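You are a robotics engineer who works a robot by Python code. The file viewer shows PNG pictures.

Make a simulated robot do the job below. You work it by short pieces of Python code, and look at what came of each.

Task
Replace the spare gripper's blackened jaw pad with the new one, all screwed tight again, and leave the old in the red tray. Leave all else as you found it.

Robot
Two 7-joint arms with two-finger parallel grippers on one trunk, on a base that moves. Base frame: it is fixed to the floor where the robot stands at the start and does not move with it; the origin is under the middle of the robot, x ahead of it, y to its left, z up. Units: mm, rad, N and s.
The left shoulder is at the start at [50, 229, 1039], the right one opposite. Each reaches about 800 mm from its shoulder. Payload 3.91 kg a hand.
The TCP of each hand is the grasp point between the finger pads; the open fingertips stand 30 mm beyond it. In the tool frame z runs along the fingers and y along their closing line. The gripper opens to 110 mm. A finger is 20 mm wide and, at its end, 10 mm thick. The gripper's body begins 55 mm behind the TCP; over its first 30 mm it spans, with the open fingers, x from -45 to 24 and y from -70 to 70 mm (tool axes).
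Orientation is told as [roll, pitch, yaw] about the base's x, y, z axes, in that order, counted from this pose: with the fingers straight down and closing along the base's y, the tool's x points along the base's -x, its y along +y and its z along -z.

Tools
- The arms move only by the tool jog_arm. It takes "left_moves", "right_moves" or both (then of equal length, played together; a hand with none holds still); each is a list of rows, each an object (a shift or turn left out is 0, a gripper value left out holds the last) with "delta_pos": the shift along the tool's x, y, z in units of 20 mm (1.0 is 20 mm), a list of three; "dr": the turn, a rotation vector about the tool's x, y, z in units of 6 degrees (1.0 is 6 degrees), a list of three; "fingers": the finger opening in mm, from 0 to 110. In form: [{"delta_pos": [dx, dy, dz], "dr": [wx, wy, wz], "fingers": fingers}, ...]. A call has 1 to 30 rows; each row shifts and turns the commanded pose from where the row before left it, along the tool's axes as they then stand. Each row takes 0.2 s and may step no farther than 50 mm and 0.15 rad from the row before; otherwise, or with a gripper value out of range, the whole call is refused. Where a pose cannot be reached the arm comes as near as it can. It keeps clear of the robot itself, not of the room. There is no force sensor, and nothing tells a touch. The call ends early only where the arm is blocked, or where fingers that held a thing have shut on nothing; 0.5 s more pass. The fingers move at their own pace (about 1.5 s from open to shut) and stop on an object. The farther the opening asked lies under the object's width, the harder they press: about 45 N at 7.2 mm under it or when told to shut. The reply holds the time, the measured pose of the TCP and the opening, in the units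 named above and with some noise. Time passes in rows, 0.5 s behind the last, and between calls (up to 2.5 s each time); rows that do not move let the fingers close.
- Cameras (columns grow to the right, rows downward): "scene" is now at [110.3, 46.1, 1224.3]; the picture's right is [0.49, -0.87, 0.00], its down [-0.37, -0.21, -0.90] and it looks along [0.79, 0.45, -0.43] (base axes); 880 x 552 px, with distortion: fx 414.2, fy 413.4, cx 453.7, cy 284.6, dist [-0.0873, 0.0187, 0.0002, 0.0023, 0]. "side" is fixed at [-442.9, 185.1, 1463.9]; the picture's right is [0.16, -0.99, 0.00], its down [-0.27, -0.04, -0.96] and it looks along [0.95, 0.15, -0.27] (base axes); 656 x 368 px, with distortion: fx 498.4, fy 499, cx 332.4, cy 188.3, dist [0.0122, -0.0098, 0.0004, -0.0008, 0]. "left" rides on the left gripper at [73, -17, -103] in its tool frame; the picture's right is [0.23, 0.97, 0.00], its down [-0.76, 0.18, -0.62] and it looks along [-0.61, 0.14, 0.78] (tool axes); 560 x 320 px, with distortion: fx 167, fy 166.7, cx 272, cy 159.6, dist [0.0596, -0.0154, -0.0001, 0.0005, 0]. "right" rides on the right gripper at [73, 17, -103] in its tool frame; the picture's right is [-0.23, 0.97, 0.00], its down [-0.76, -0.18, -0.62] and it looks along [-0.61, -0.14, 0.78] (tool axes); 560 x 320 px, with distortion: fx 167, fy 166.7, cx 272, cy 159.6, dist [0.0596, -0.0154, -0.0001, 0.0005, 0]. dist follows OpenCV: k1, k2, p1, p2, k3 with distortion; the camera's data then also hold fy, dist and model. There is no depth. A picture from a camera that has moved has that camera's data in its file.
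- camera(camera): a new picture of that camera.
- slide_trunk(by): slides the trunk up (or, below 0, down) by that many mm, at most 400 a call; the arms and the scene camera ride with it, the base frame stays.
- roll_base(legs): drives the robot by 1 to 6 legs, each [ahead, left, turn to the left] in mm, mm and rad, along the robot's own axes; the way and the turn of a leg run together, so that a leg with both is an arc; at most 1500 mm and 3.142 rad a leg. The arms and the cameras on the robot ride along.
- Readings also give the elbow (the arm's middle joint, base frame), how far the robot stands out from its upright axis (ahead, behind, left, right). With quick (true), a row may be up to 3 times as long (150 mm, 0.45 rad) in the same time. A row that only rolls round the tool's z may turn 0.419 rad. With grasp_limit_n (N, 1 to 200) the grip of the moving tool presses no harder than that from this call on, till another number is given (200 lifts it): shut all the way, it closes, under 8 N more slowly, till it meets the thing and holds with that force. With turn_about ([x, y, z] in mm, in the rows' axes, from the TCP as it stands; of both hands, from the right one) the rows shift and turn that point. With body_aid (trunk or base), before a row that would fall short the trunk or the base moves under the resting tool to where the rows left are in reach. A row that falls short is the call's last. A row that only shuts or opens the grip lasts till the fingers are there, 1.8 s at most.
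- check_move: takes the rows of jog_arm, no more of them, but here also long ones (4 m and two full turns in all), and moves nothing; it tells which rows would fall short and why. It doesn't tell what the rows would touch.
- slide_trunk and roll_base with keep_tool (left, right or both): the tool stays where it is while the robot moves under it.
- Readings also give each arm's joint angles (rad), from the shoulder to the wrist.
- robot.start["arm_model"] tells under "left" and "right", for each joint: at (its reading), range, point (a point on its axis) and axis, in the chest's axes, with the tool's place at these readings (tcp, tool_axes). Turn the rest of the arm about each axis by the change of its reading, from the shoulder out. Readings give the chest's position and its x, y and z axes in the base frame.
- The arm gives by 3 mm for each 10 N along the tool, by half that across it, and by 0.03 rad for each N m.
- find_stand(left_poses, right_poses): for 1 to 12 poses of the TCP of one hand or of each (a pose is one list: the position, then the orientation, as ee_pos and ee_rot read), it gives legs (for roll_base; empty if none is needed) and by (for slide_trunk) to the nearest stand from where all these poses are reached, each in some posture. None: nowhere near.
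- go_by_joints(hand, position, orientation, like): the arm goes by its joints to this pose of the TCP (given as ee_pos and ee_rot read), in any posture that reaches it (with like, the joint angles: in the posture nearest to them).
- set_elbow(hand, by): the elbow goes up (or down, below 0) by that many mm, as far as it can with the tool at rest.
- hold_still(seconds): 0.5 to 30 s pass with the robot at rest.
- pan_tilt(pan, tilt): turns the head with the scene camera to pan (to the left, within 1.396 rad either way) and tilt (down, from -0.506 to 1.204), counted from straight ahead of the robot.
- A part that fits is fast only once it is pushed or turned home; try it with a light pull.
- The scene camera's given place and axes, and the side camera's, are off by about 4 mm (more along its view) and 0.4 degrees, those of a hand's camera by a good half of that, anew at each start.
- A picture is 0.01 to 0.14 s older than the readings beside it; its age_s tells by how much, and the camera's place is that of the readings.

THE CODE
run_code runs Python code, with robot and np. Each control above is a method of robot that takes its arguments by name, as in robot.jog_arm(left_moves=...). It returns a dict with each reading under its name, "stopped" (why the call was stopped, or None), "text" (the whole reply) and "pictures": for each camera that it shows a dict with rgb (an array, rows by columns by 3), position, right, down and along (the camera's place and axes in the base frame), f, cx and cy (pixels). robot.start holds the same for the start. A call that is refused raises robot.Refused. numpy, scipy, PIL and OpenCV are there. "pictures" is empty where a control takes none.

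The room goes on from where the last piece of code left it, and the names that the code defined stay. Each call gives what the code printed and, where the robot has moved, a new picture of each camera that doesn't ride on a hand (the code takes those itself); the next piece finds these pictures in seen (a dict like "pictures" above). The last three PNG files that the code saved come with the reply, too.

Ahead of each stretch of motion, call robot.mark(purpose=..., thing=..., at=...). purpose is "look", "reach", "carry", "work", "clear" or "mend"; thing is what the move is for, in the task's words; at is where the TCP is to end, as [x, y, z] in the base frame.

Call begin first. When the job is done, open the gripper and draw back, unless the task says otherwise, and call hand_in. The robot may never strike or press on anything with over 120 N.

Request:
begin()

```text
The code runs in /workdir/runs/start0.
time_s: 0.0
left_ee_pos: [307.8, 420.1, 1085.1]
left_ee_rot: [0.001, -0.001, 0.002]
left_opening: 110.1
left_joint angles: [0.264, 2.093, 0.138, 1.854, 2.19, -1.796, 0.323]
left_elbow: [29.0, 494.3, 1193.9]
right_ee_pos: [415.1, 24.7, 1086.6]
right_ee_rot: [-0.001, 0.001, 0.0]
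right_opening: 109.8
right_joint angles: [1.894, 0.079, -1.208, 1.33, -1.323, 2.011, -1.775]
right_elbow: [341.3, -235.1, 1141.4]
trunk travel left (down, up): [-259.0, 244.0]
robot x, y, heading: [-2.1, 1.2, 0.0]
stands out: [461.0, 295.0, 566.0, 301.0]
chest position: [0.8, -0.8, 1039.0]
chest axes: [[1.0, 0.0, 0.0], [0.0, 1.0, 0.0], [0.0, 0.0, 1.0]]
head pan, tilt: [0.517, 0.442]
at 0 s; pictures: scene, side
```

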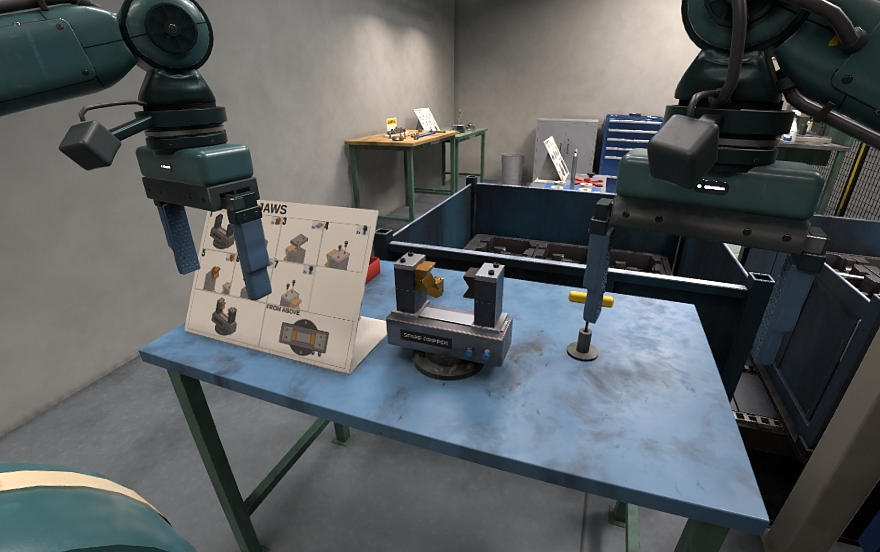

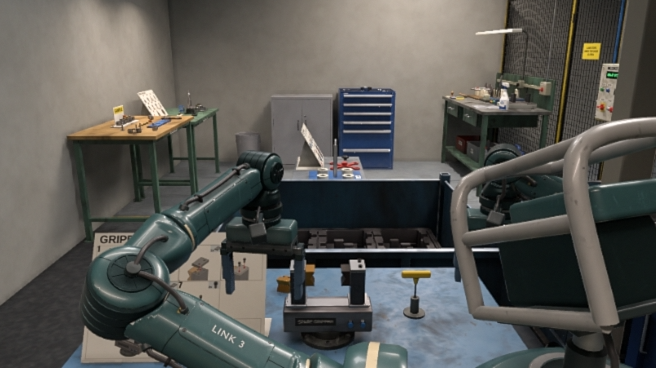

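```python
from PIL import Image
import cv2, json
def save(p,name,box=None,s=1):
    im=Image.fromarray(p['rgb'] if isinstance(p,dict) else p)
    if box: im=im.crop(box)
    if s!=1: im=im.resize((int(im.width*s),int(im.height*s)),Image.LANCZOS)
    im.save(name)
print(robot.start.keys())
print({k:v for k,v in robot.start['pictures']['scene'].items() if k!='rgb'})
print(robot.start['arm_model'])
P={}
for c in ['scene','left','right']:
    r=robot.camera(camera=c); P[c]=r['pictures'][c]
print(r['text'])
save(P['scene'],'a.png',(170,180,640,400),3.5)
save(P['left'],'b.png',None,2.5)
save(P['right'],'c.png',None,2.5)
```

```text
dict_keys(['stopped', 'text', 'time_s', 'left_ee_pos', 'left_ee_rot', 'left_opening', 'left_joint angles', 'left_elbow', 'right_ee_pos', 'right_ee_rot', 'right_opening', 'right_joint angles', 'right_elbow', 'trunk travel left (down, up)', 'robot x, y, heading', 'stands out', 'chest position', 'chest axes', 'head pan, tilt', 'pictures', 'arm_model'])
{'position': array([ 110.3,   46.1, 1224.3]), 'right': array([ 0.4946, -0.8691,  0.    ]), 'down': array([-0.3714, -0.2114, -0.9041]), 'along': array([ 0.7858,  0.4472, -0.4273]), 'f': 414.2, 'cx': 453.7, 'cy': 284.6, 'fy': 413.4, 'dist': array([-0.0873,  0.0187,  0.0002,  0.0023,  0.    ]), 'model': 'radial', 'age_s': 0.102}
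{'left': {'at': [0.26372, 2.09265, 0.13771, 1.85319, 2.19039, -1.79594, 0.32254], 'range': [[-1.15192, 2.96706], [-0.40143, 2.56563], [-2.56563, 2.56563], [0.03491, 2.51327], [-2.86234, 2.86234], [-2.00713, 2.00713], [-3.00197, 3.00197]], 'point': [[50.0, 164.6, 0.0], [50.0, 229.0, 0.0], [37.9, 309.6, 44.8], [28.2, 496.4, 156.6], [119.7, 483.1, 189.5], [308.3, 420.4, 235.2], [308.4, 420.4, 180.2]], 'axis': [[0.0, -1.0, 0.0], [0.9654, 0.0, 0.2607], [0.1299, -0.8669, -0.4812], [0.3564, 0.4937, -0.7932], [-0.9248, 0.3073, -0.2243], [-0.3153, -0.949, -0.0003], [-0.0011, 0.0, 1.0]], 'slides': [False, False, False, False, False, False, False], 'tcp': [308.5, 420.4, 45.2], 'tool_axes': [[-1.0, -0.0018, -0.0011], [-0.0018, 1.0, 0.0], [0.0011, 0.0, -1.0]]}, 'right': {'at': [1.89421, 0.07802, -1.20759, 1.32924, -1.32331, 2.00992, -1.77448], 'range': [[-1.15192, 2.96706], [-0.40143, 2.56563], [-2.56563, 2.56563], [0.03491, 2.51327], [-2.86234, 2.86234], [-2.00713, 2.00713], [-3.00197, 3.00197]], 'point': [[50.0, -164.6, 0.0], [50.0, -229.0, 0.0], [137.9, -236.2, 29.5], [342.2, -234.5, 105.4], [378.3, -155.4, 150.7], [415.8, 25.4, 237.5], [415.8, 25.4, 182.5]], 'axis': [[0.0, -1.0, 0.0], [0.3179, 0.0, -0.9481], [0.9453, -0.0779, 0.3169], [-0.3234, -0.3541, 0.8775], [0.1835, 0.8863, 0.4253], [-0.9792, 0.2027, 0.0002], [-0.0001, 0.0001, -1.0]], 'slides': [False, False, False, False, False, False, False], 'tcp': [415.7, 25.4, 47.5], 'tool_axes': [[-1.0, 0.0004, 0.0001], [0.0004, 1.0, 0.0001], [-0.0001, 0.0001, -1.0]]}}
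taken
at 0 s; pictures: a.png, b.png, c.png
```

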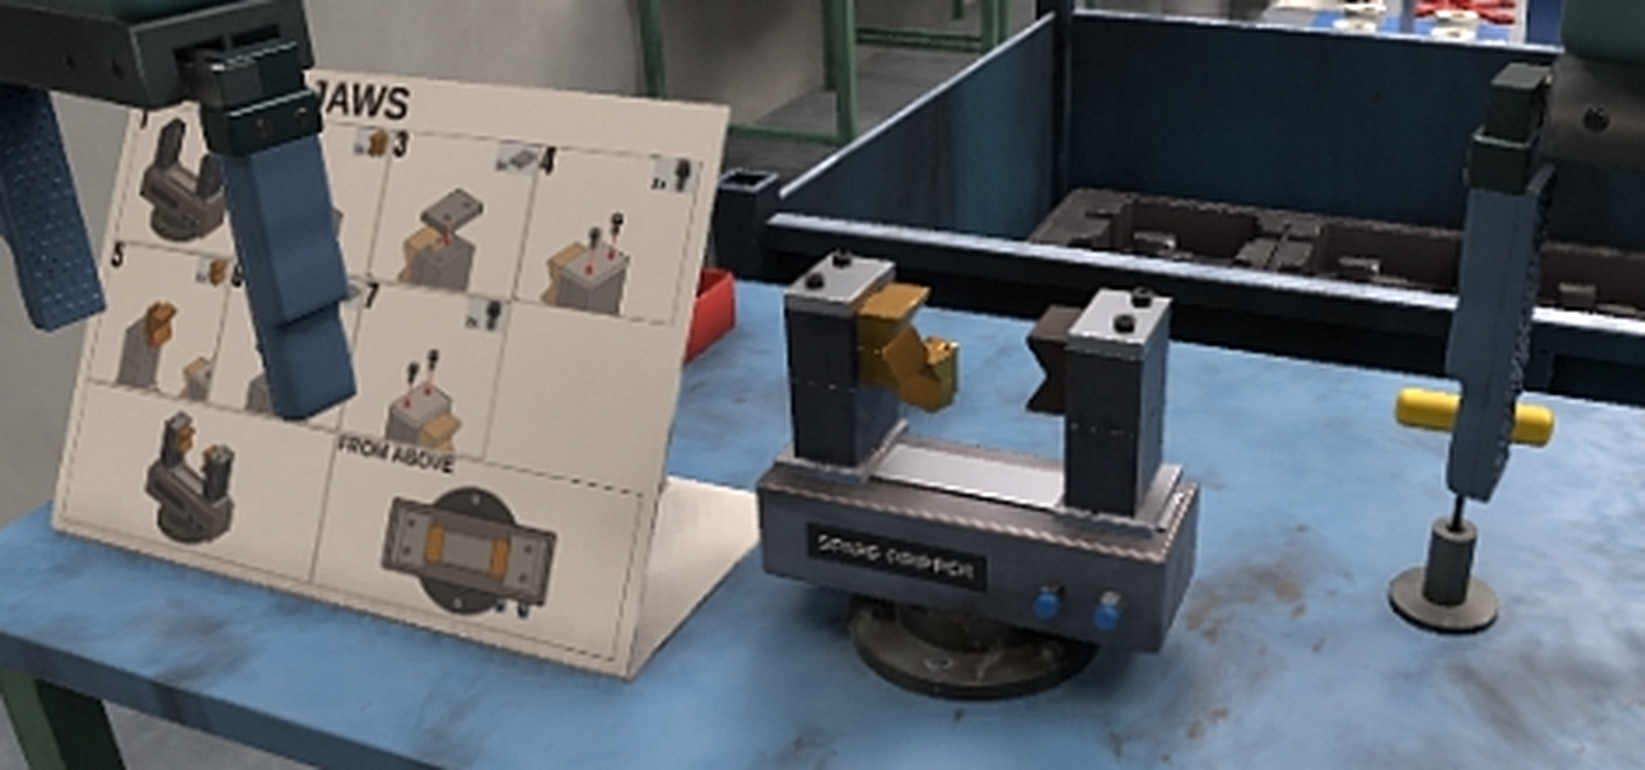

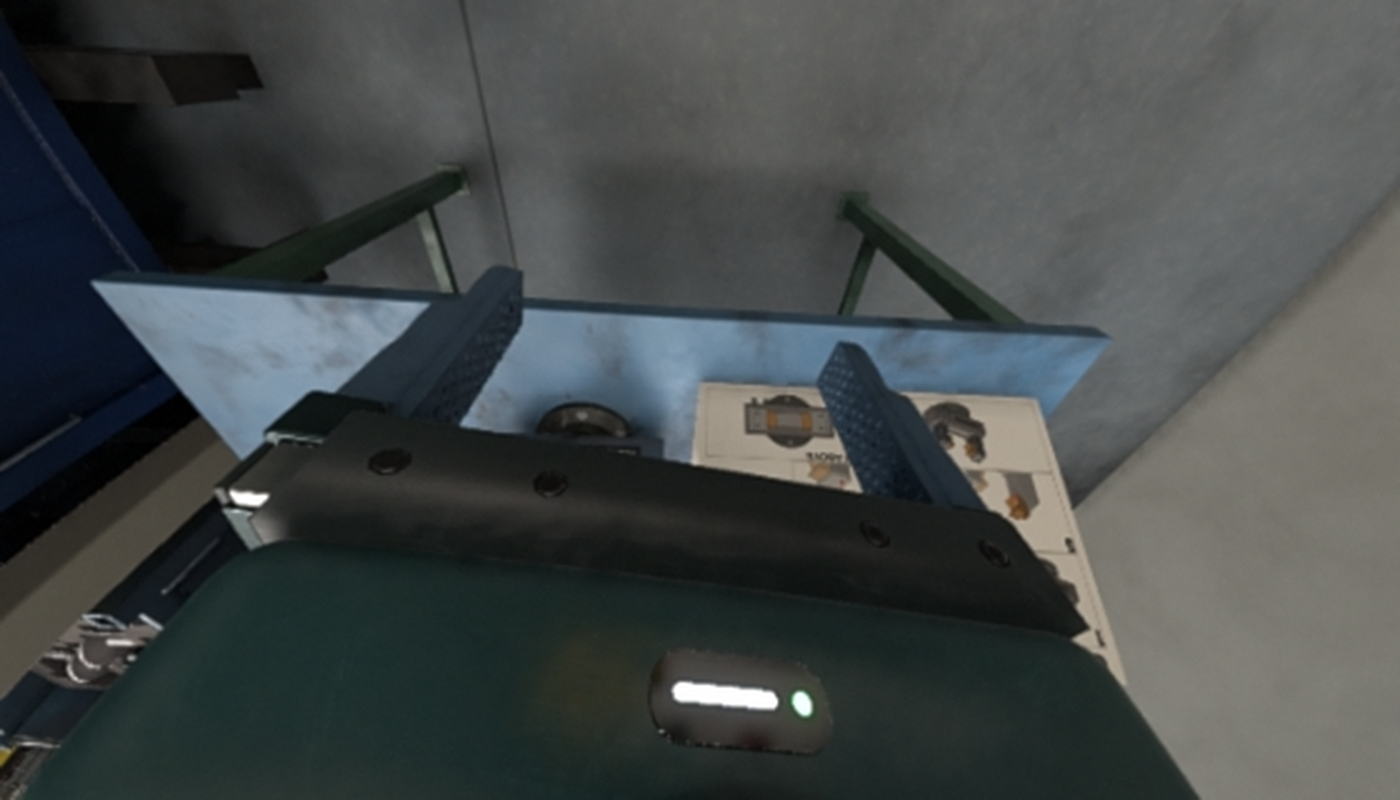

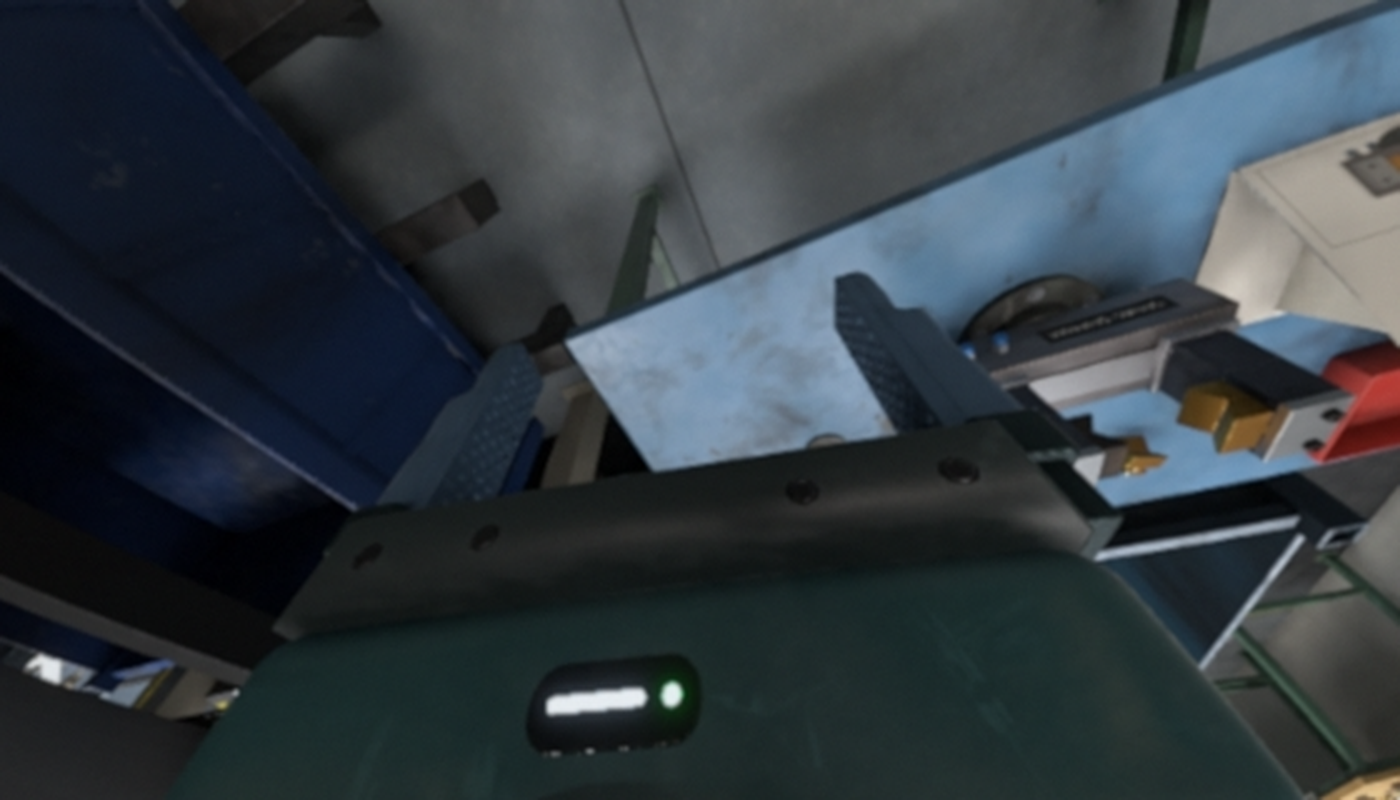

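```python
from scipy.spatial.transform import Rotation as Rot
def avg(c,n=8):
    acc=None
    for i in range(n):
        p=robot.camera(camera=c)['pictures'][c]
        acc=p['rgb'].astype(float) if acc is None else acc+p['rgb']
    p=dict(p); p['rgb']=np.clip(acc/n+0.5,0,255).astype(np.uint8); return p
def K(p): return np.array([[p['f'],0,p['cx']],[0,p.get('fy',p['f']),p['cy']],[0,0,1.]])
def Rc(p): return np.array([p['right'],p['down'],p['along']],float)
def ray(p,uv):
    x=cv2.undistortPointsIter(np.array([[uv]],float),K(p),np.array(p['dist'],float),None,None,(3,100,1e-9))[0,0]
    d=Rc(p).T@np.array([x[0],x[1],1]); return np.array(p['position'],float),d/np.linalg.norm(d)
def proj(p,X):
    X=np.atleast_2d(np.array(X,float)); Y=(X-p['position'])@Rc(p).T
    return cv2.projectPoints(Y,np.zeros(3),np.zeros(3),K(p),np.array(p['dist'],float))[0][:,0]
def onz(p,uv,z):
    o,d=ray(p,uv); return o+d*(z-o[2])/d[2]
def tri(*obs):
    A=np.zeros((3,3));b=np.zeros(3);L=[]
    for p,uv in obs:
        o,d=ray(p,uv);M=np.eye(3)-np.outer(d,d);A+=M;b+=M@o;L.append((M,o))
    X=np.linalg.solve(A,b); return X,[round(float(np.linalg.norm(M@(X-o))),1) for M,o in L]
np.set_printoptions(precision=2,suppress=True,linewidth=150)
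P0={c:avg(c) for c in ['scene','side','left','right']}
save(P0['scene'],'a.png',(175,195,395,385),6)
save(P0['scene'],'b.png',(380,240,630,390),6)
save(P0['side'],'c.png',(70,220,450,368),4)
```

```text
at 0 s; pictures: a.png, b.png, c.png
```

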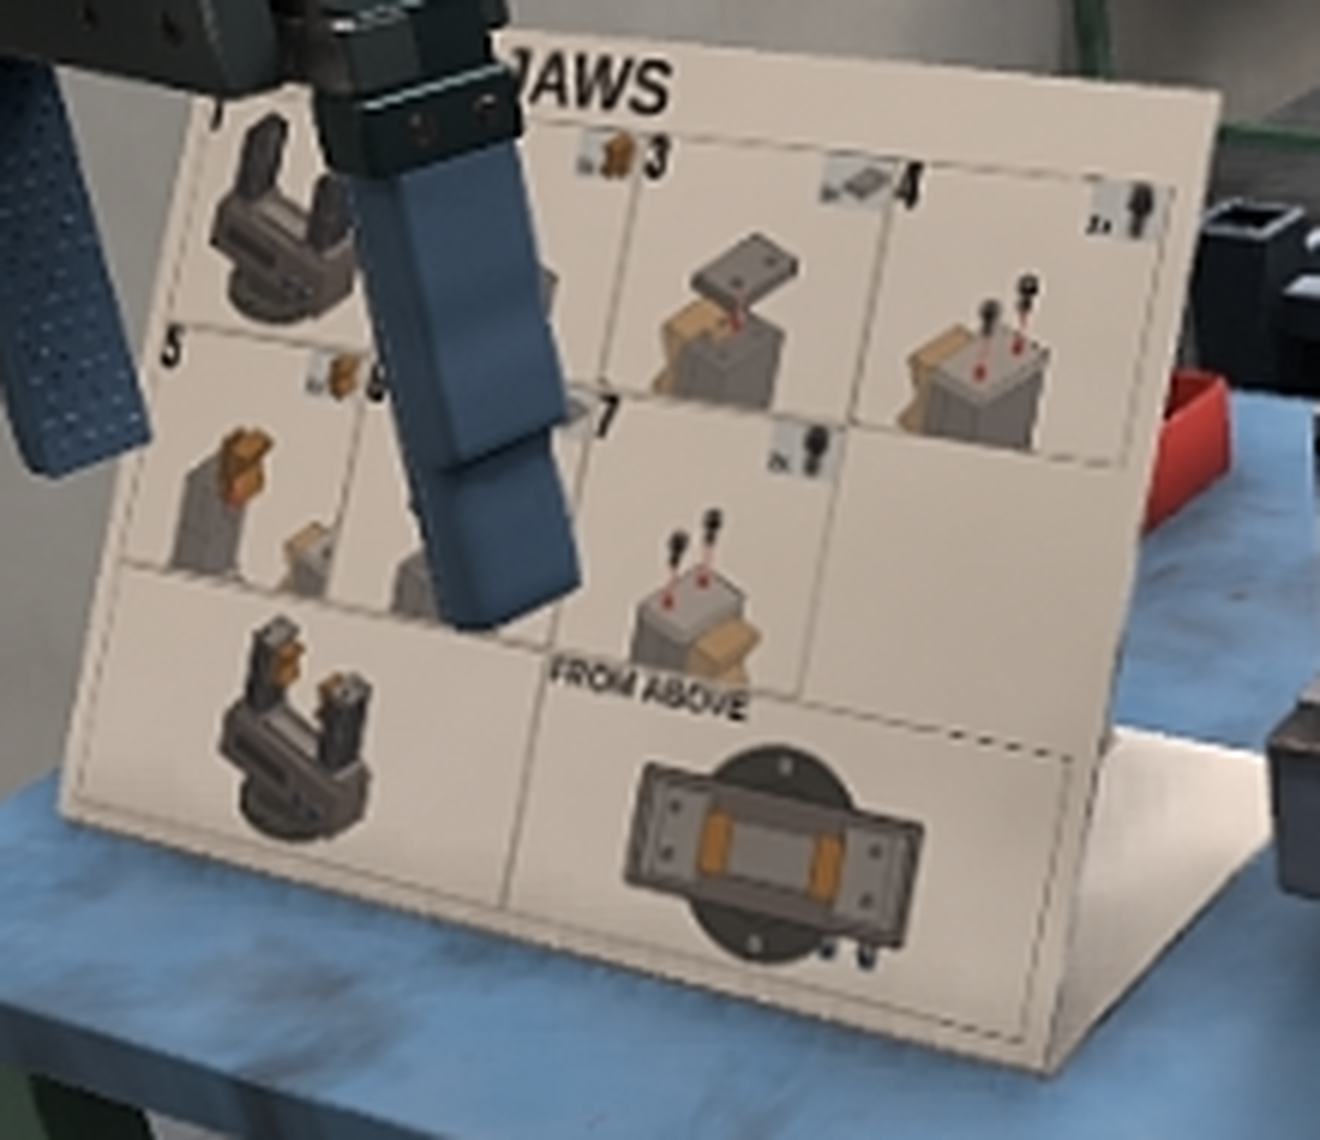

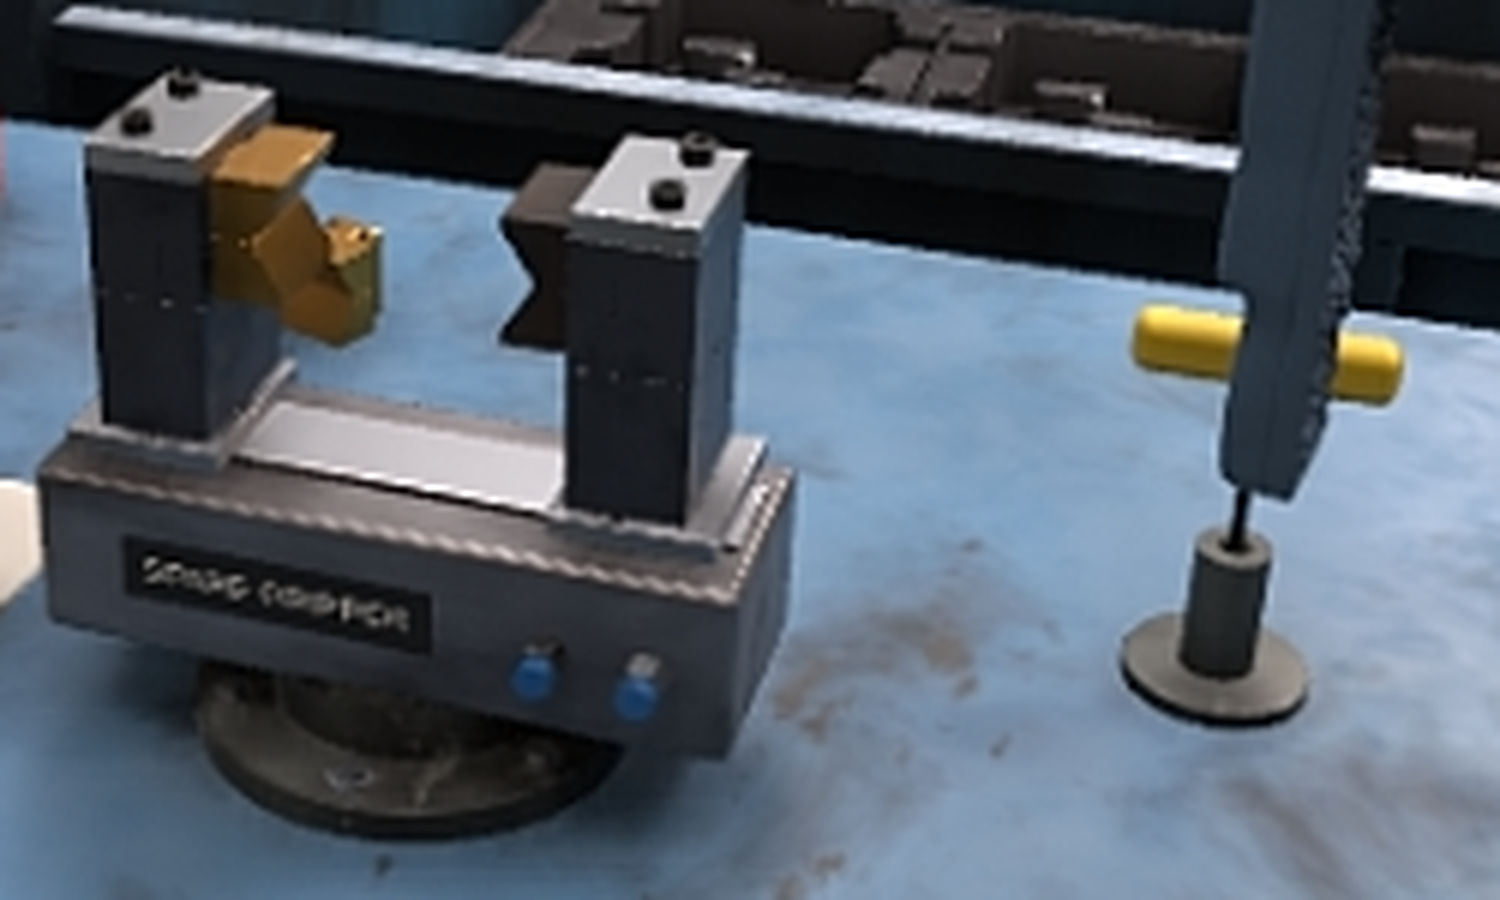

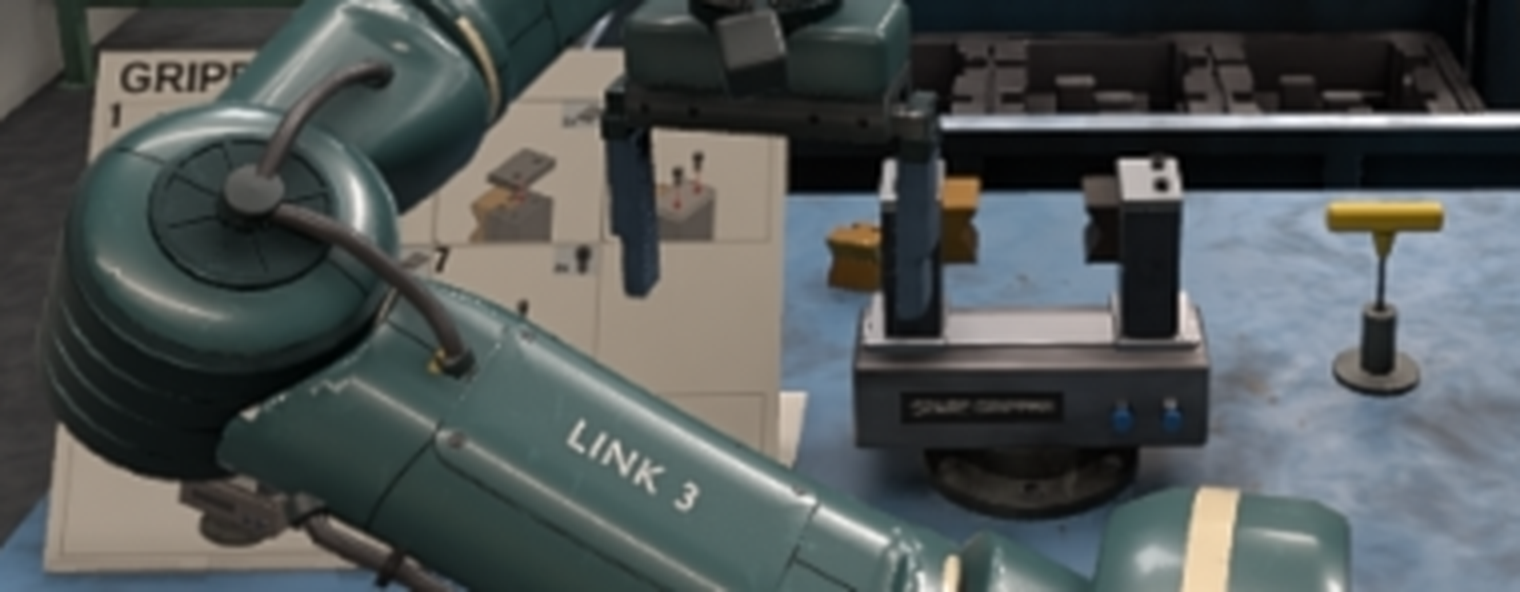

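```python
def uv(x,y,o,s): return ((x)/s+o[0]-0.5,(y)/s+o[1]-0.5)
S=lambda x,y:(P0['scene'],uv(x,y,(380,240),6))
D=lambda x,y:(P0['side'],uv(x,y,(70,220),4))
Rr=lambda x,y:(P0['right'],uv(x,y,(0,0),2.5))
Ll=lambda x,y:(P0['left'],uv(x,y,(0,0),2.5))
print('near screw',tri(S(667,190),D(1162,181)))
print('far screw',tri(S(698,146),D(1158,160)))
print('left near screw',tri(S(137,120),Rr(1333,415)))
print('left far screw',tri(S(183,80),Rr(1315,444)))
print('holder top',tri(S(1233,545),D(1379,311)))
print('holder base',tri(S(1215,662),D(1377,368)))
print('handle L',tri(S(1135,335),D(1328,216)))
print('handle R',tri(S(1402,372),D(1443,217)))
print('newpad',tri(S(340,290),D(855,257),Rr(1140,455)))
print('bench corner R',tri((P0['scene'],(769,519)),Rr(567,343),Ll(92,283)))
print('bench corner L',tri((P0['scene'],(139,350)),Ll(1110,339)))
print('card corner R',tri((P0['scene'],(349,374)),Ll(700,383),Rr(1232,173)))
print('card corner L',tri((P0['scene'],(184.5,331)),Ll(1036,399)))
print('card top R',tri((P0['scene'],(378,210)),))
save(P0['right'],'a.png',(380,90,560,210),8)
save(P0['side'],'b.png',(270,250,440,350),8)
save(P0['scene'],'c.png',(385,245,515,320),12)
```

```text
near screw (array([670.65, 296.68, 959.29]), [0.2, 0.2])
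far screw (array([703.94, 302.71, 958.55]), [0.5, 0.5])
left near screw (array([652.64, 456.94, 949.76]), [4.5, 4.5])
left far screw (array([682.79, 461.48, 950.96]), [5.0, 5.0])
holder top (array([820.56, 160.71, 806.82]), [1.6, 1.6])
holder base (array([819.88, 160.2 , 763.04]), [1.1, 1.1])
handle L (array([804.53, 197.46, 881.41]), [0.4, 0.4])
handle R (array([825.34, 120.58, 877.79]), [1.3, 1.3])
newpad (array([905.89, 553.15, 770.45]), [2.9, 2.7, 2.6])
bench corner R (array([ 557.81, -138.09,  765.11]), [4.7, 4.4, 4.4])
bench corner L (array([368.38, 923.75, 767.3 ]), [0.9, 0.9])
card corner R (array([535.49, 499.67, 762.06]), [5.4, 1.5, 4.4])
card corner L (array([455.71, 902.6 , 773.22]), [1.0, 1.0])
card top R (array([ 233.97,  150.86, 1181.62]), [0.0])
at 0 s; pictures: a.png, b.png, c.png
```

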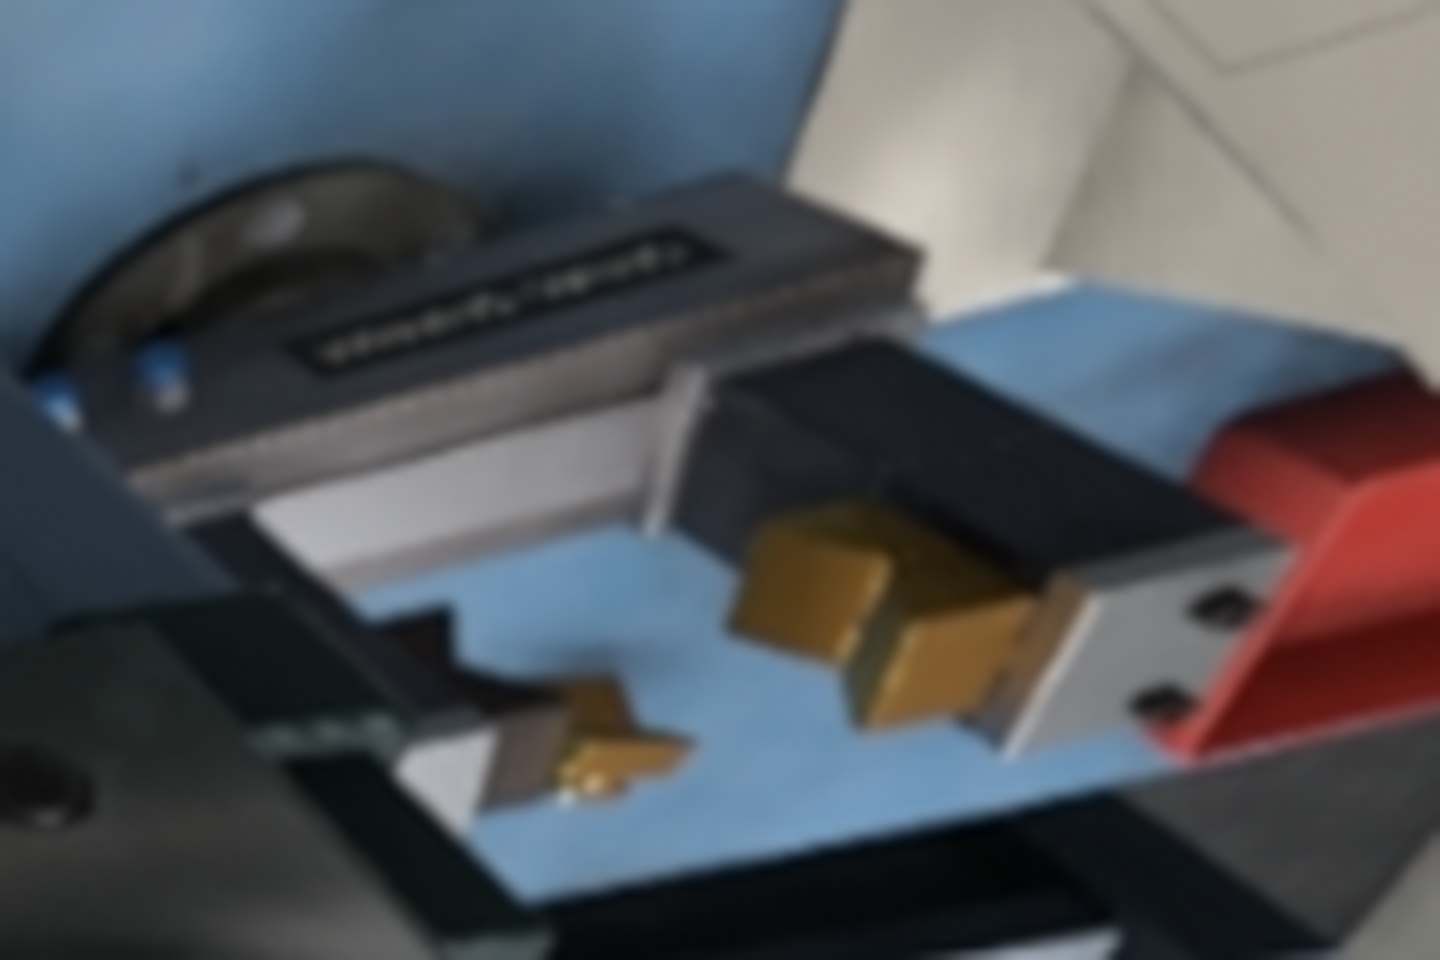

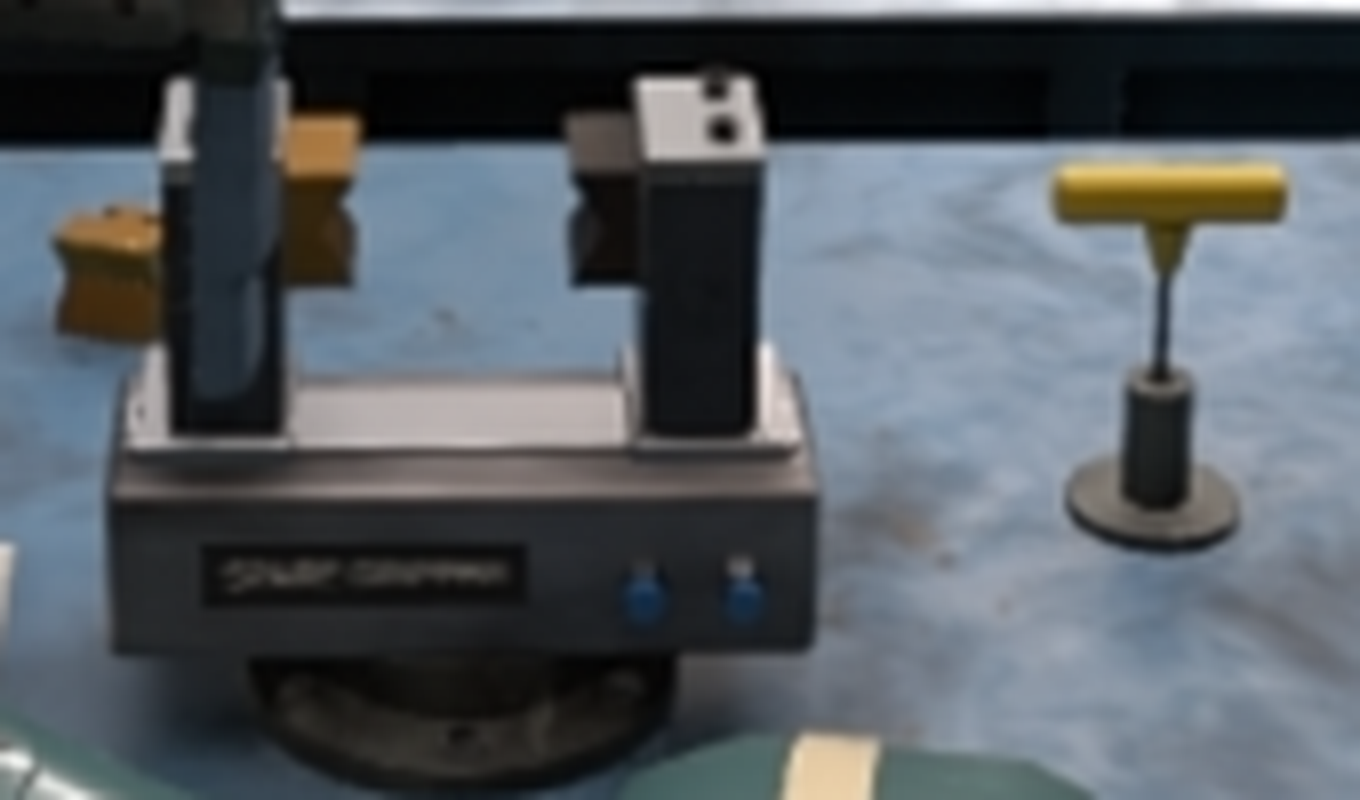

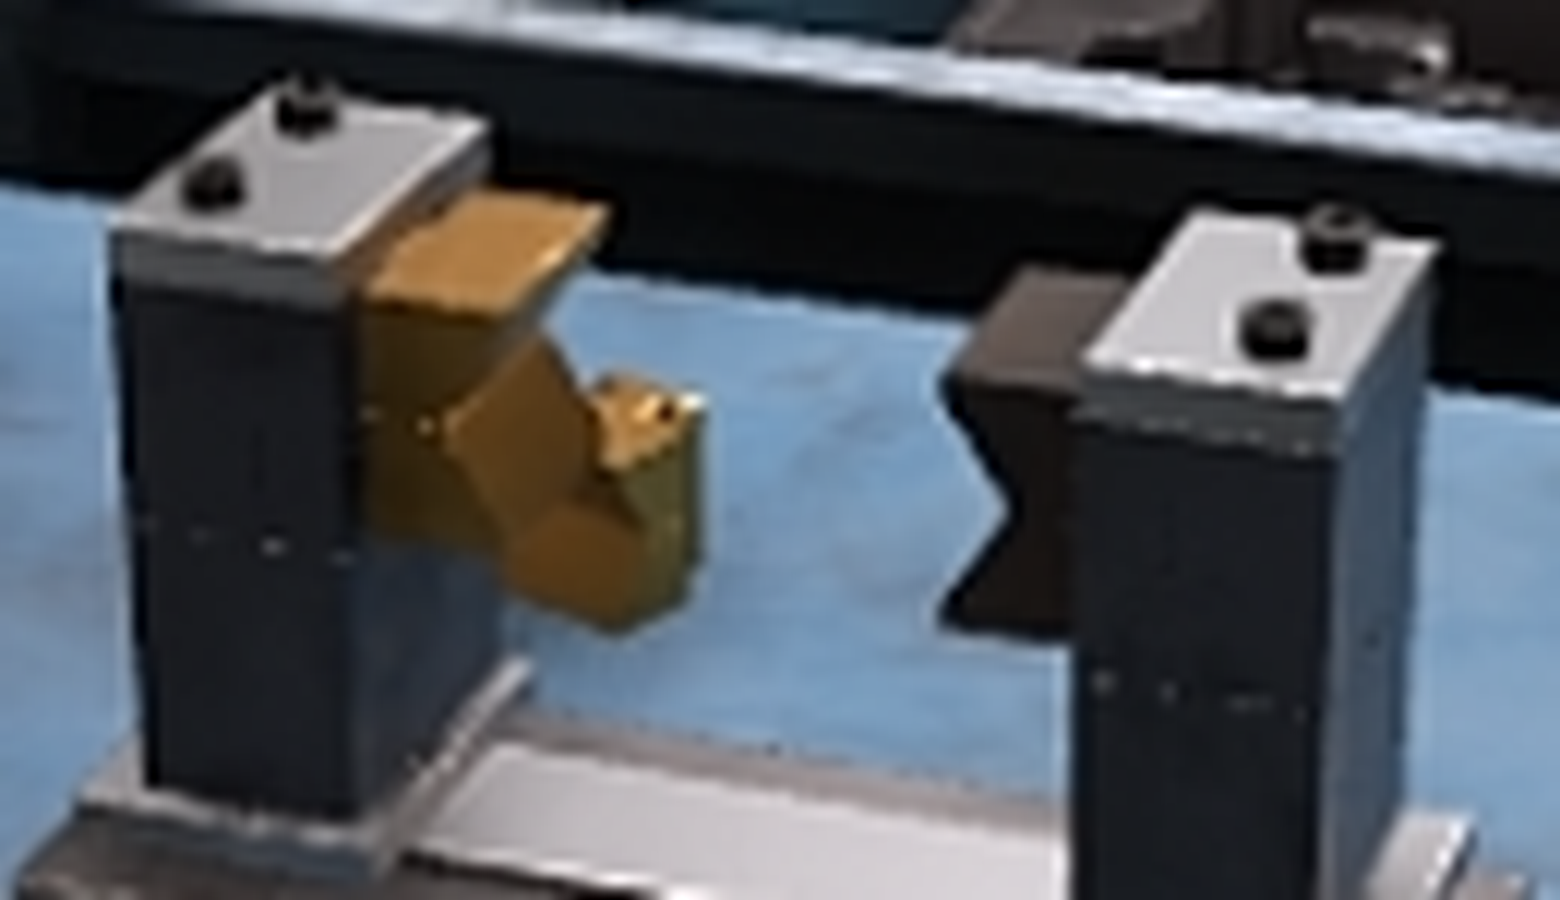

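```python
th=np.radians(10.1); Rb=Rot.from_euler('z',th).as_matrix()
B=lambda X:Rb.T@np.array(X,float)
W=lambda U:Rb@np.array(U,float)
A_=lambda x,y:(P0['scene'],uv(x,y,(175,195),6))
R8=lambda x,y:(P0['right'],uv(x,y,(380,90),8))
def t(n,*o):
    X,e=tri(*o); print(n,X,'bench',B(X),e); return X
t('card top R',A_(1222,93),(P0['side'],uv(790,48,(70,220),4)))
t('card base back R',R8(1080,280),D(808,394))
t('tray far right top',A_(1225,378),R8(1190,760))
print('tray far right bottom',B(onz(*A_(1230,465),760)),B(onz(*R8(1135,735),760)))
print('tray near right bottom',B(onz(*R8(1220,425),760)))
for z in (800,810,820): print('tray near right top',z,B(onz(*R8(1350,490),z)),'far',B(onz(*R8(1190,760),z)))
print('bench far right',B(onz(P0['scene'],(694,305),760)),B(onz(P0['scene'],(769,519),760)),B(onz(P0['scene'],(139,350),760)))
for i in range(3):
    r=robot.camera(camera='right'); p=r['pictures']['right']; print(r.keys(),p['position'],p['along'],p['right'])
print(robot.start['text'])
```

```text
card top R [ 684.08  531.81 1026.16] bench [ 766.74  403.6  1026.16] [0.2, 0.2]
card base back R [636.98 516.91 826.62] bench [717.76 397.19 826.62] [11.8, 11.8]
tray far right top [946.29 763.2  792.62] bench [1065.47  585.43  792.62] [5.0, 5.0]
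tray far right bottom [1050.99  579.49  760.  ] [1085.71  596.77  760.  ]
tray near right bottom [897.56 560.37 760.  ]
tray near right top 800 [897.71 560.54 800.  ] far [1043.23  565.58  800.  ]
tray near right top 810 [883.51 545.7  810.  ] far [1025.29  550.61  810.  ]
tray near right top 820 [869.31 530.86 820.  ] far [1007.35  535.64  820.  ]
bench far right [1128.28 -234.33  760.  ] [ 535.06 -235.61  760.  ] [530.5  858.55 760.  ]
dict_keys(['stopped', 'text', 'taken', 'pictures']) [ 343.    44.2 1188.9] [ 0.61 -0.14 -0.78] [ 0.23  0.97 -0.  ]
dict_keys(['stopped', 'text', 'taken', 'pictures']) [ 343.    44.2 1188.9] [ 0.61 -0.14 -0.78] [ 0.23  0.97 -0.  ]
dict_keys(['stopped', 'text', 'taken', 'pictures']) [ 343.    44.2 1188.9] [ 0.61 -0.14 -0.78] [ 0.23  0.97 -0.  ]
time_s: 0.0
left_ee_pos: [307.8, 420.1, 1085.1]
left_ee_rot: [0.001, -0.001, 0.002]
left_opening: 110.1
left_joint angles: [0.264, 2.093, 0.138, 1.854, 2.19, -1.796, 0.323]
left_elbow: [29.0, 494.3, 1193.9]
right_ee_pos: [415.1, 24.7, 1086.6]
right_ee_rot: [-0.001, 0.001, 0.0]
right_opening: 109.8
right_joint angles: [1.894, 0.079, -1.208, 1.33, -1.323, 2.011, -1.775]
right_elbow: [341.3, -235.1, 1141.4]
trunk travel left (down, up): [-259.0, 244.0]
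robot x, y, heading: [-2.1, 1.2, 0.0]
stands out: [461.0, 295.0, 566.0, 301.0]
chest position: [0.8, -0.8, 1039.0]
chest axes: [[1.0, 0.0, 0.0], [0.0, 1.0, 0.0], [0.0, 0.0, 1.0]]
head pan, tilt: [0.517, 0.442]
at 0 s; pictures: none, as the robot has not moved
```

```python
AM=robot.start['arm_model']
def fk(h,q):
    m=AM[h]; R=np.eye(3); T=np.zeros(3); pts=[]
    for i in range(7):
        p=np.array(m['point'][i]); a=np.array(m['axis'][i]); a=a/np.linalg.norm(a)
        pts.append(R@p+T)
        Ri=Rot.from_rotvec(a*(q[i]-m['at'][i])).as_matrix()
        T=R@(p-Ri@p)+T; R=R@Ri
    return R@np.array(m['tcp'])+T, R@np.array(m['tool_axes']).T, np.array(pts)
robot.mark(purpose='look',thing='spare gripper on the bench',at=[415,25,1087])
r=robot.pan_tilt(pan=-0.1,tilt=0.92); print(r['text']); last=r
```

```text
time_s: 1.4
left_ee_pos: [307.8, 420.1, 1085.1]
left_ee_rot: [0.001, -0.001, 0.002]
left_opening: 110.1
left_joint angles: [0.264, 2.093, 0.138, 1.854, 2.19, -1.796, 0.323]
left_elbow: [29.0, 494.3, 1193.9]
right_ee_pos: [415.1, 24.7, 1086.6]
right_ee_rot: [-0.001, 0.001, 0.0]
right_opening: 109.8
right_joint angles: [1.894, 0.079, -1.208, 1.33, -1.323, 2.011, -1.775]
right_elbow: [341.0, -235.7, 1146.4]
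trunk travel left (down, up): [-259.0, 244.0]
robot x, y, heading: [-2.1, 1.2, 0.0]
stands out: [461.0, 295.0, 566.0, 301.0]
chest position: [0.8, -0.8, 1039.0]
chest axes: [[1.0, 0.0, 0.0], [0.0, 1.0, 0.0], [0.0, 0.0, 1.0]]
head pan, tilt: [-0.099, 0.918]
at 1 s; pictures: scene, side
```

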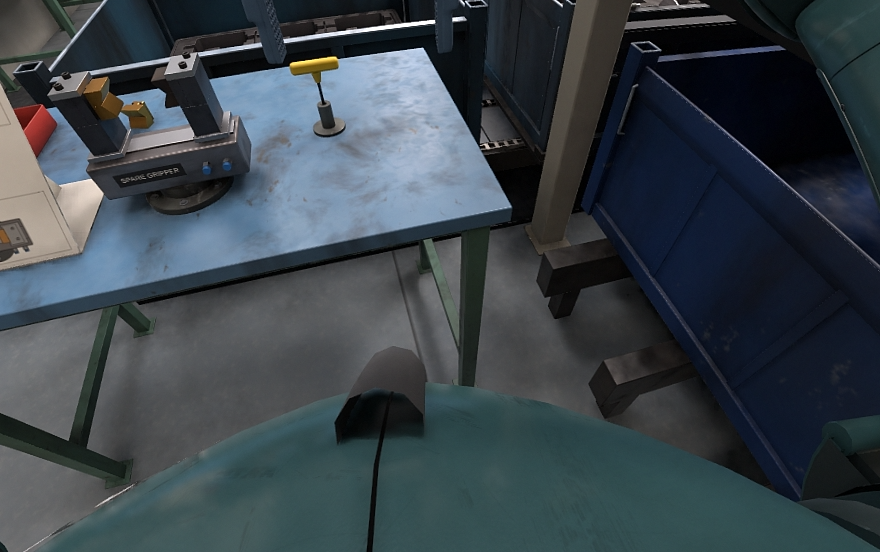

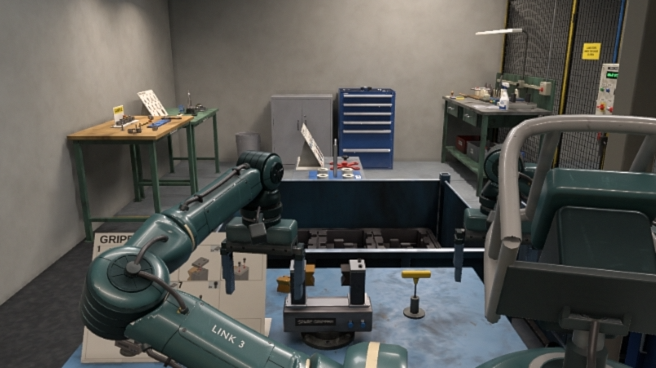

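```python
P1={c:avg(c) for c in ['scene','side']}
print({k:v for k,v in P1['scene'].items() if k!='rgb'})
def pose(U,yaw,pitch=0): return [float(x) for x in W(U)]+[0,pitch,float(th+yaw)]
Lp=[pose((988,386,800),0),pose((950,615,800),0),pose((728,205,950),-np.pi/2),pose((728,205,1030),-np.pi/2)]
Rp=[pose((830,14,885),np.pi/2),pose((728,175,1080),np.pi/2),pose((728,175,1100),0),pose((728,175,980),0)]
r=robot.find_stand(left_poses=Lp,right_poses=Rp); print(r['text'])
r=robot.find_stand(left_poses=[pose((988,386,800),0),pose((980,660,800),0),pose((728,205,950),-np.pi/2)],right_poses=Rp); print(r['text'])
save(P1['scene'],'a.png',(0,40,360,230),4.4)
save(P1['scene'],'b.png',(100,85,180,145),14)
```

```text
{'position': array([ 104.2,   -7.5, 1183.4]), 'right': array([-0.1, -1. ,  0. ]), 'down': array([-0.79,  0.08, -0.61]), 'along': array([ 0.6 , -0.06, -0.79]), 'f': 414.2, 'cx': 453.7, 'cy': 284.6, 'fy': 413.4, 'dist': array([-0.09,  0.02,  0.  ,  0.  ,  0.  ]), 'model': 'radial', 'age_s': 0.108}
legs: [[300.0, 225.0, 0.0], [0.0, 0.0, -0.262]]
by: 0.0
legs: None
by: None
at 1 s; pictures: scene, side, a.png, b.png
```

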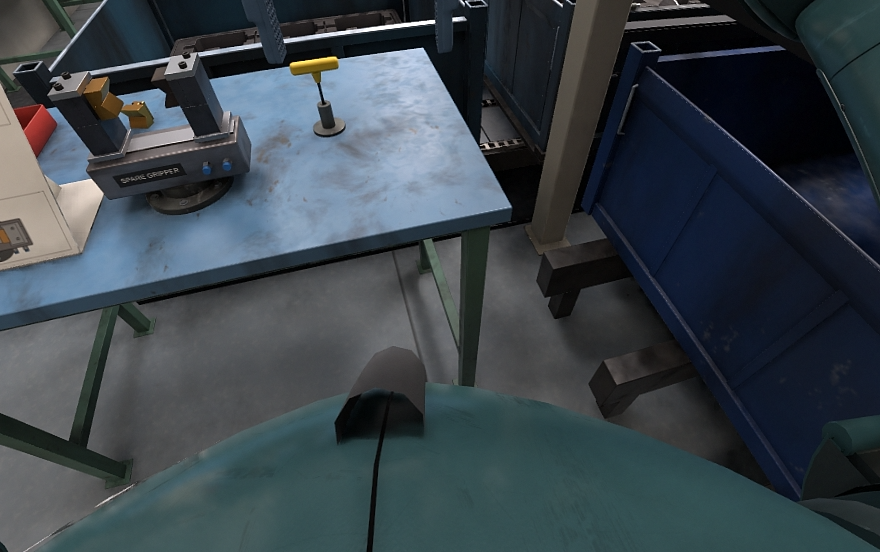

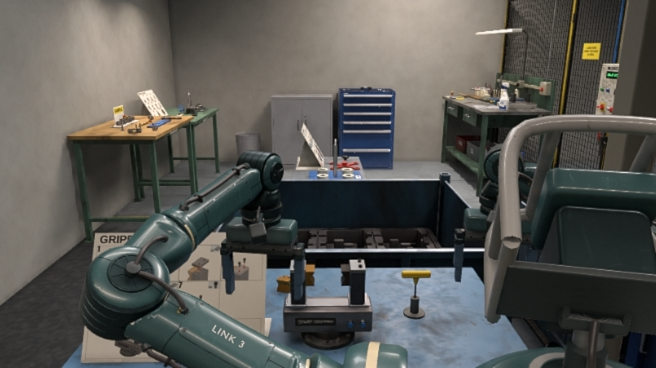

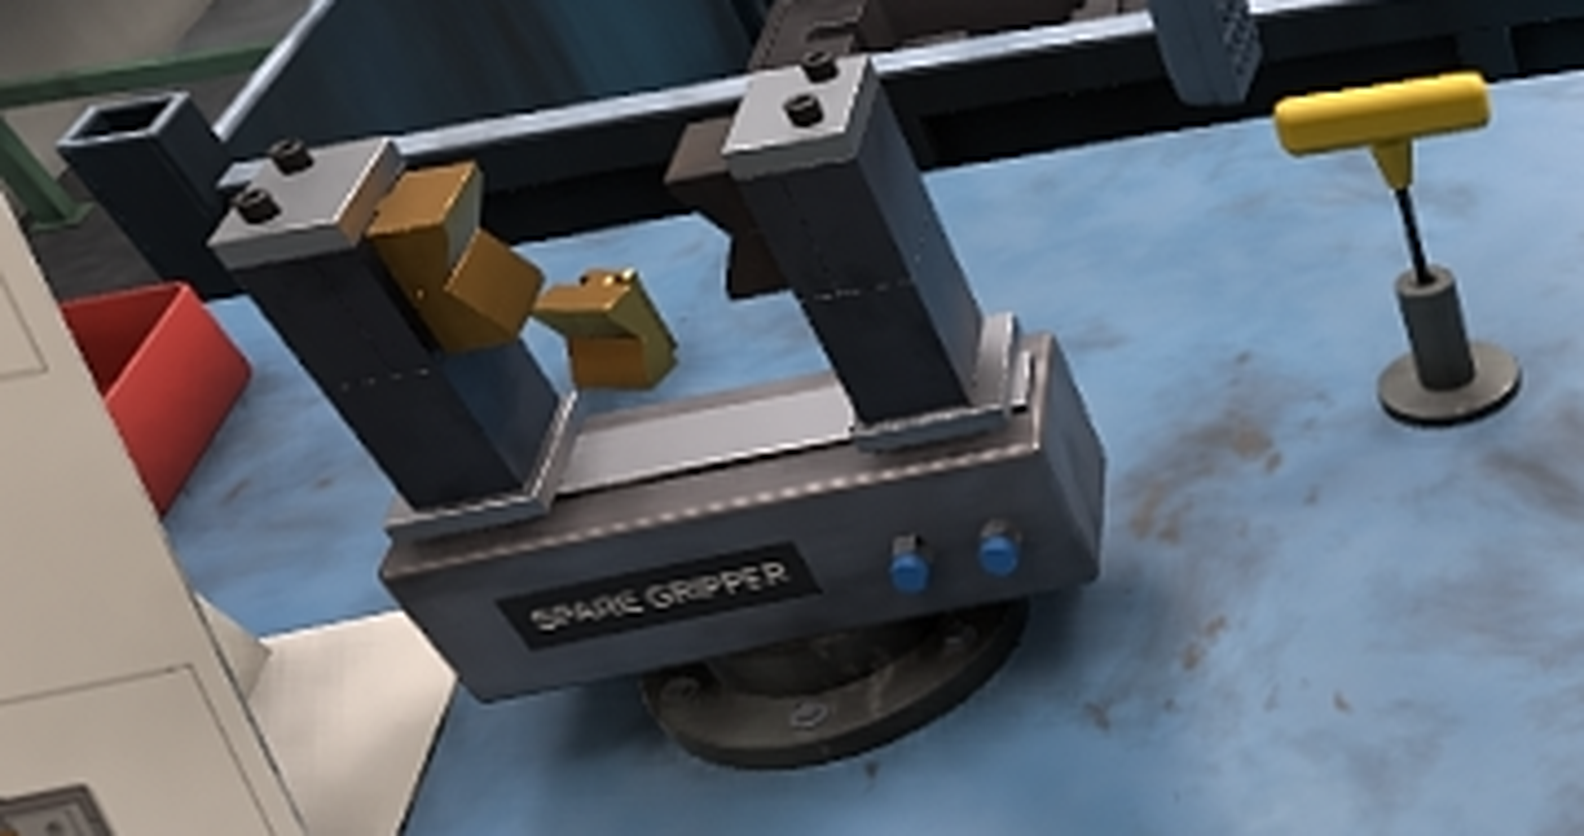

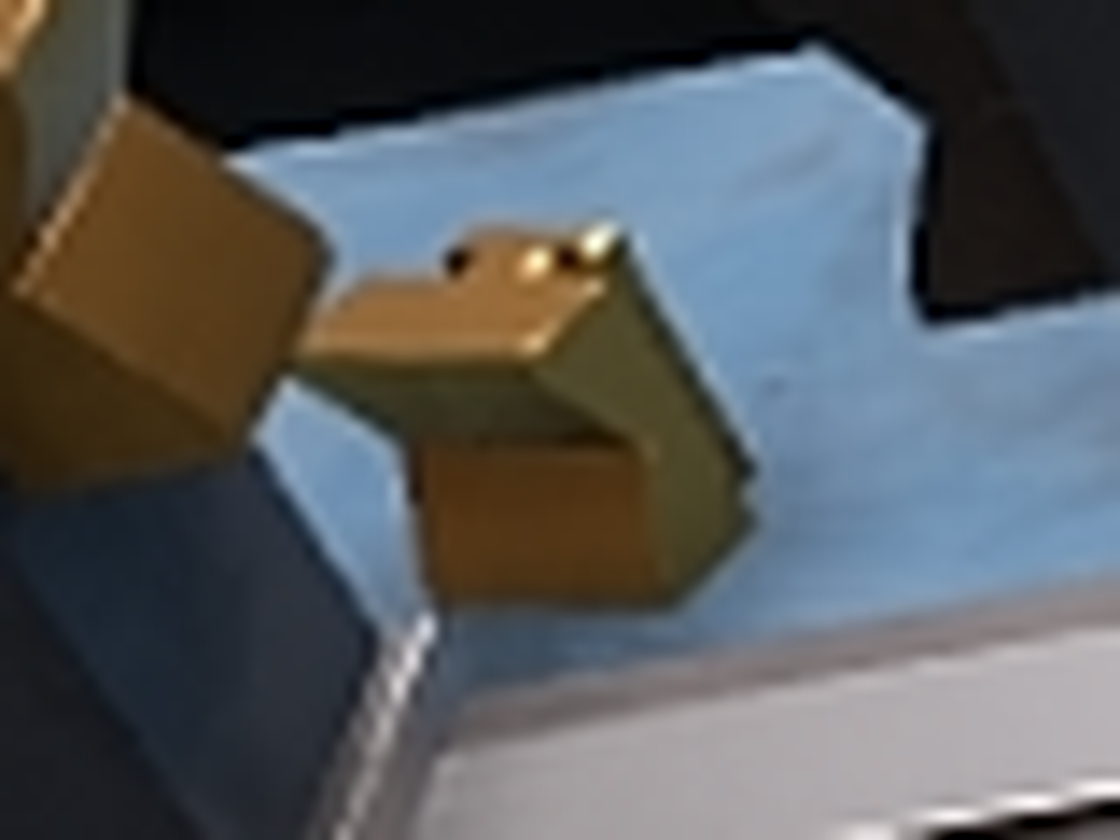

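```python
def stand(r):
    if r['legs'] is None: return None
    x=np.zeros(3);h=0
    for a,l,tn in r['legs']:
        x=x+Rot.from_euler('z',h+tn/2).apply([a,l,0]);h+=tn
    return B(x),round(h-th,2),r['by']
for u in (950,1000,1050,1100,1150,1200,1250):
    for v in (100,300):
        r=robot.find_stand(left_poses=[pose((u,v+200,820),0)],right_poses=[pose((u,v-200,820),0)]); 
        r2=robot.find_stand(left_poses=[pose((u,v,820),0)])
        print(u,v,stand(r),stand(r2))
```

```text
950 100 None (array([308.5 ,  21.23,   0.  ]), np.float64(-0.7), 0.0)
950 300 (array([374.27, 390.42,   0.  ]), np.float64(-0.18), 0.0) (array([321.66,  95.07,   0.  ]), np.float64(-0.44), 0.0)
1000 100 None (array([308.5 ,  21.23,   0.  ]), np.float64(-1.22), 0.0)
1000 300 None (array([321.66,  95.07,   0.  ]), np.float64(-0.7), 0.0)
1050 100 None (array([308.5 ,  21.23,   0.  ]), np.float64(-1.22), 0.0)
1050 300 None (array([321.66,  95.07,   0.  ]), np.float64(-0.7), 0.0)
1100 100 None (array([308.5 ,  21.23,   0.  ]), np.float64(-1.22), 0.0)
1100 300 None (array([334.81, 168.9 ,   0.  ]), np.float64(-1.22), -200.0)
1150 100 None None
1150 300 None None
1200 100 None None
1200 300 None None
1250 100 None None
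1250 300 None None
at 1 s; pictures: scene, side
```

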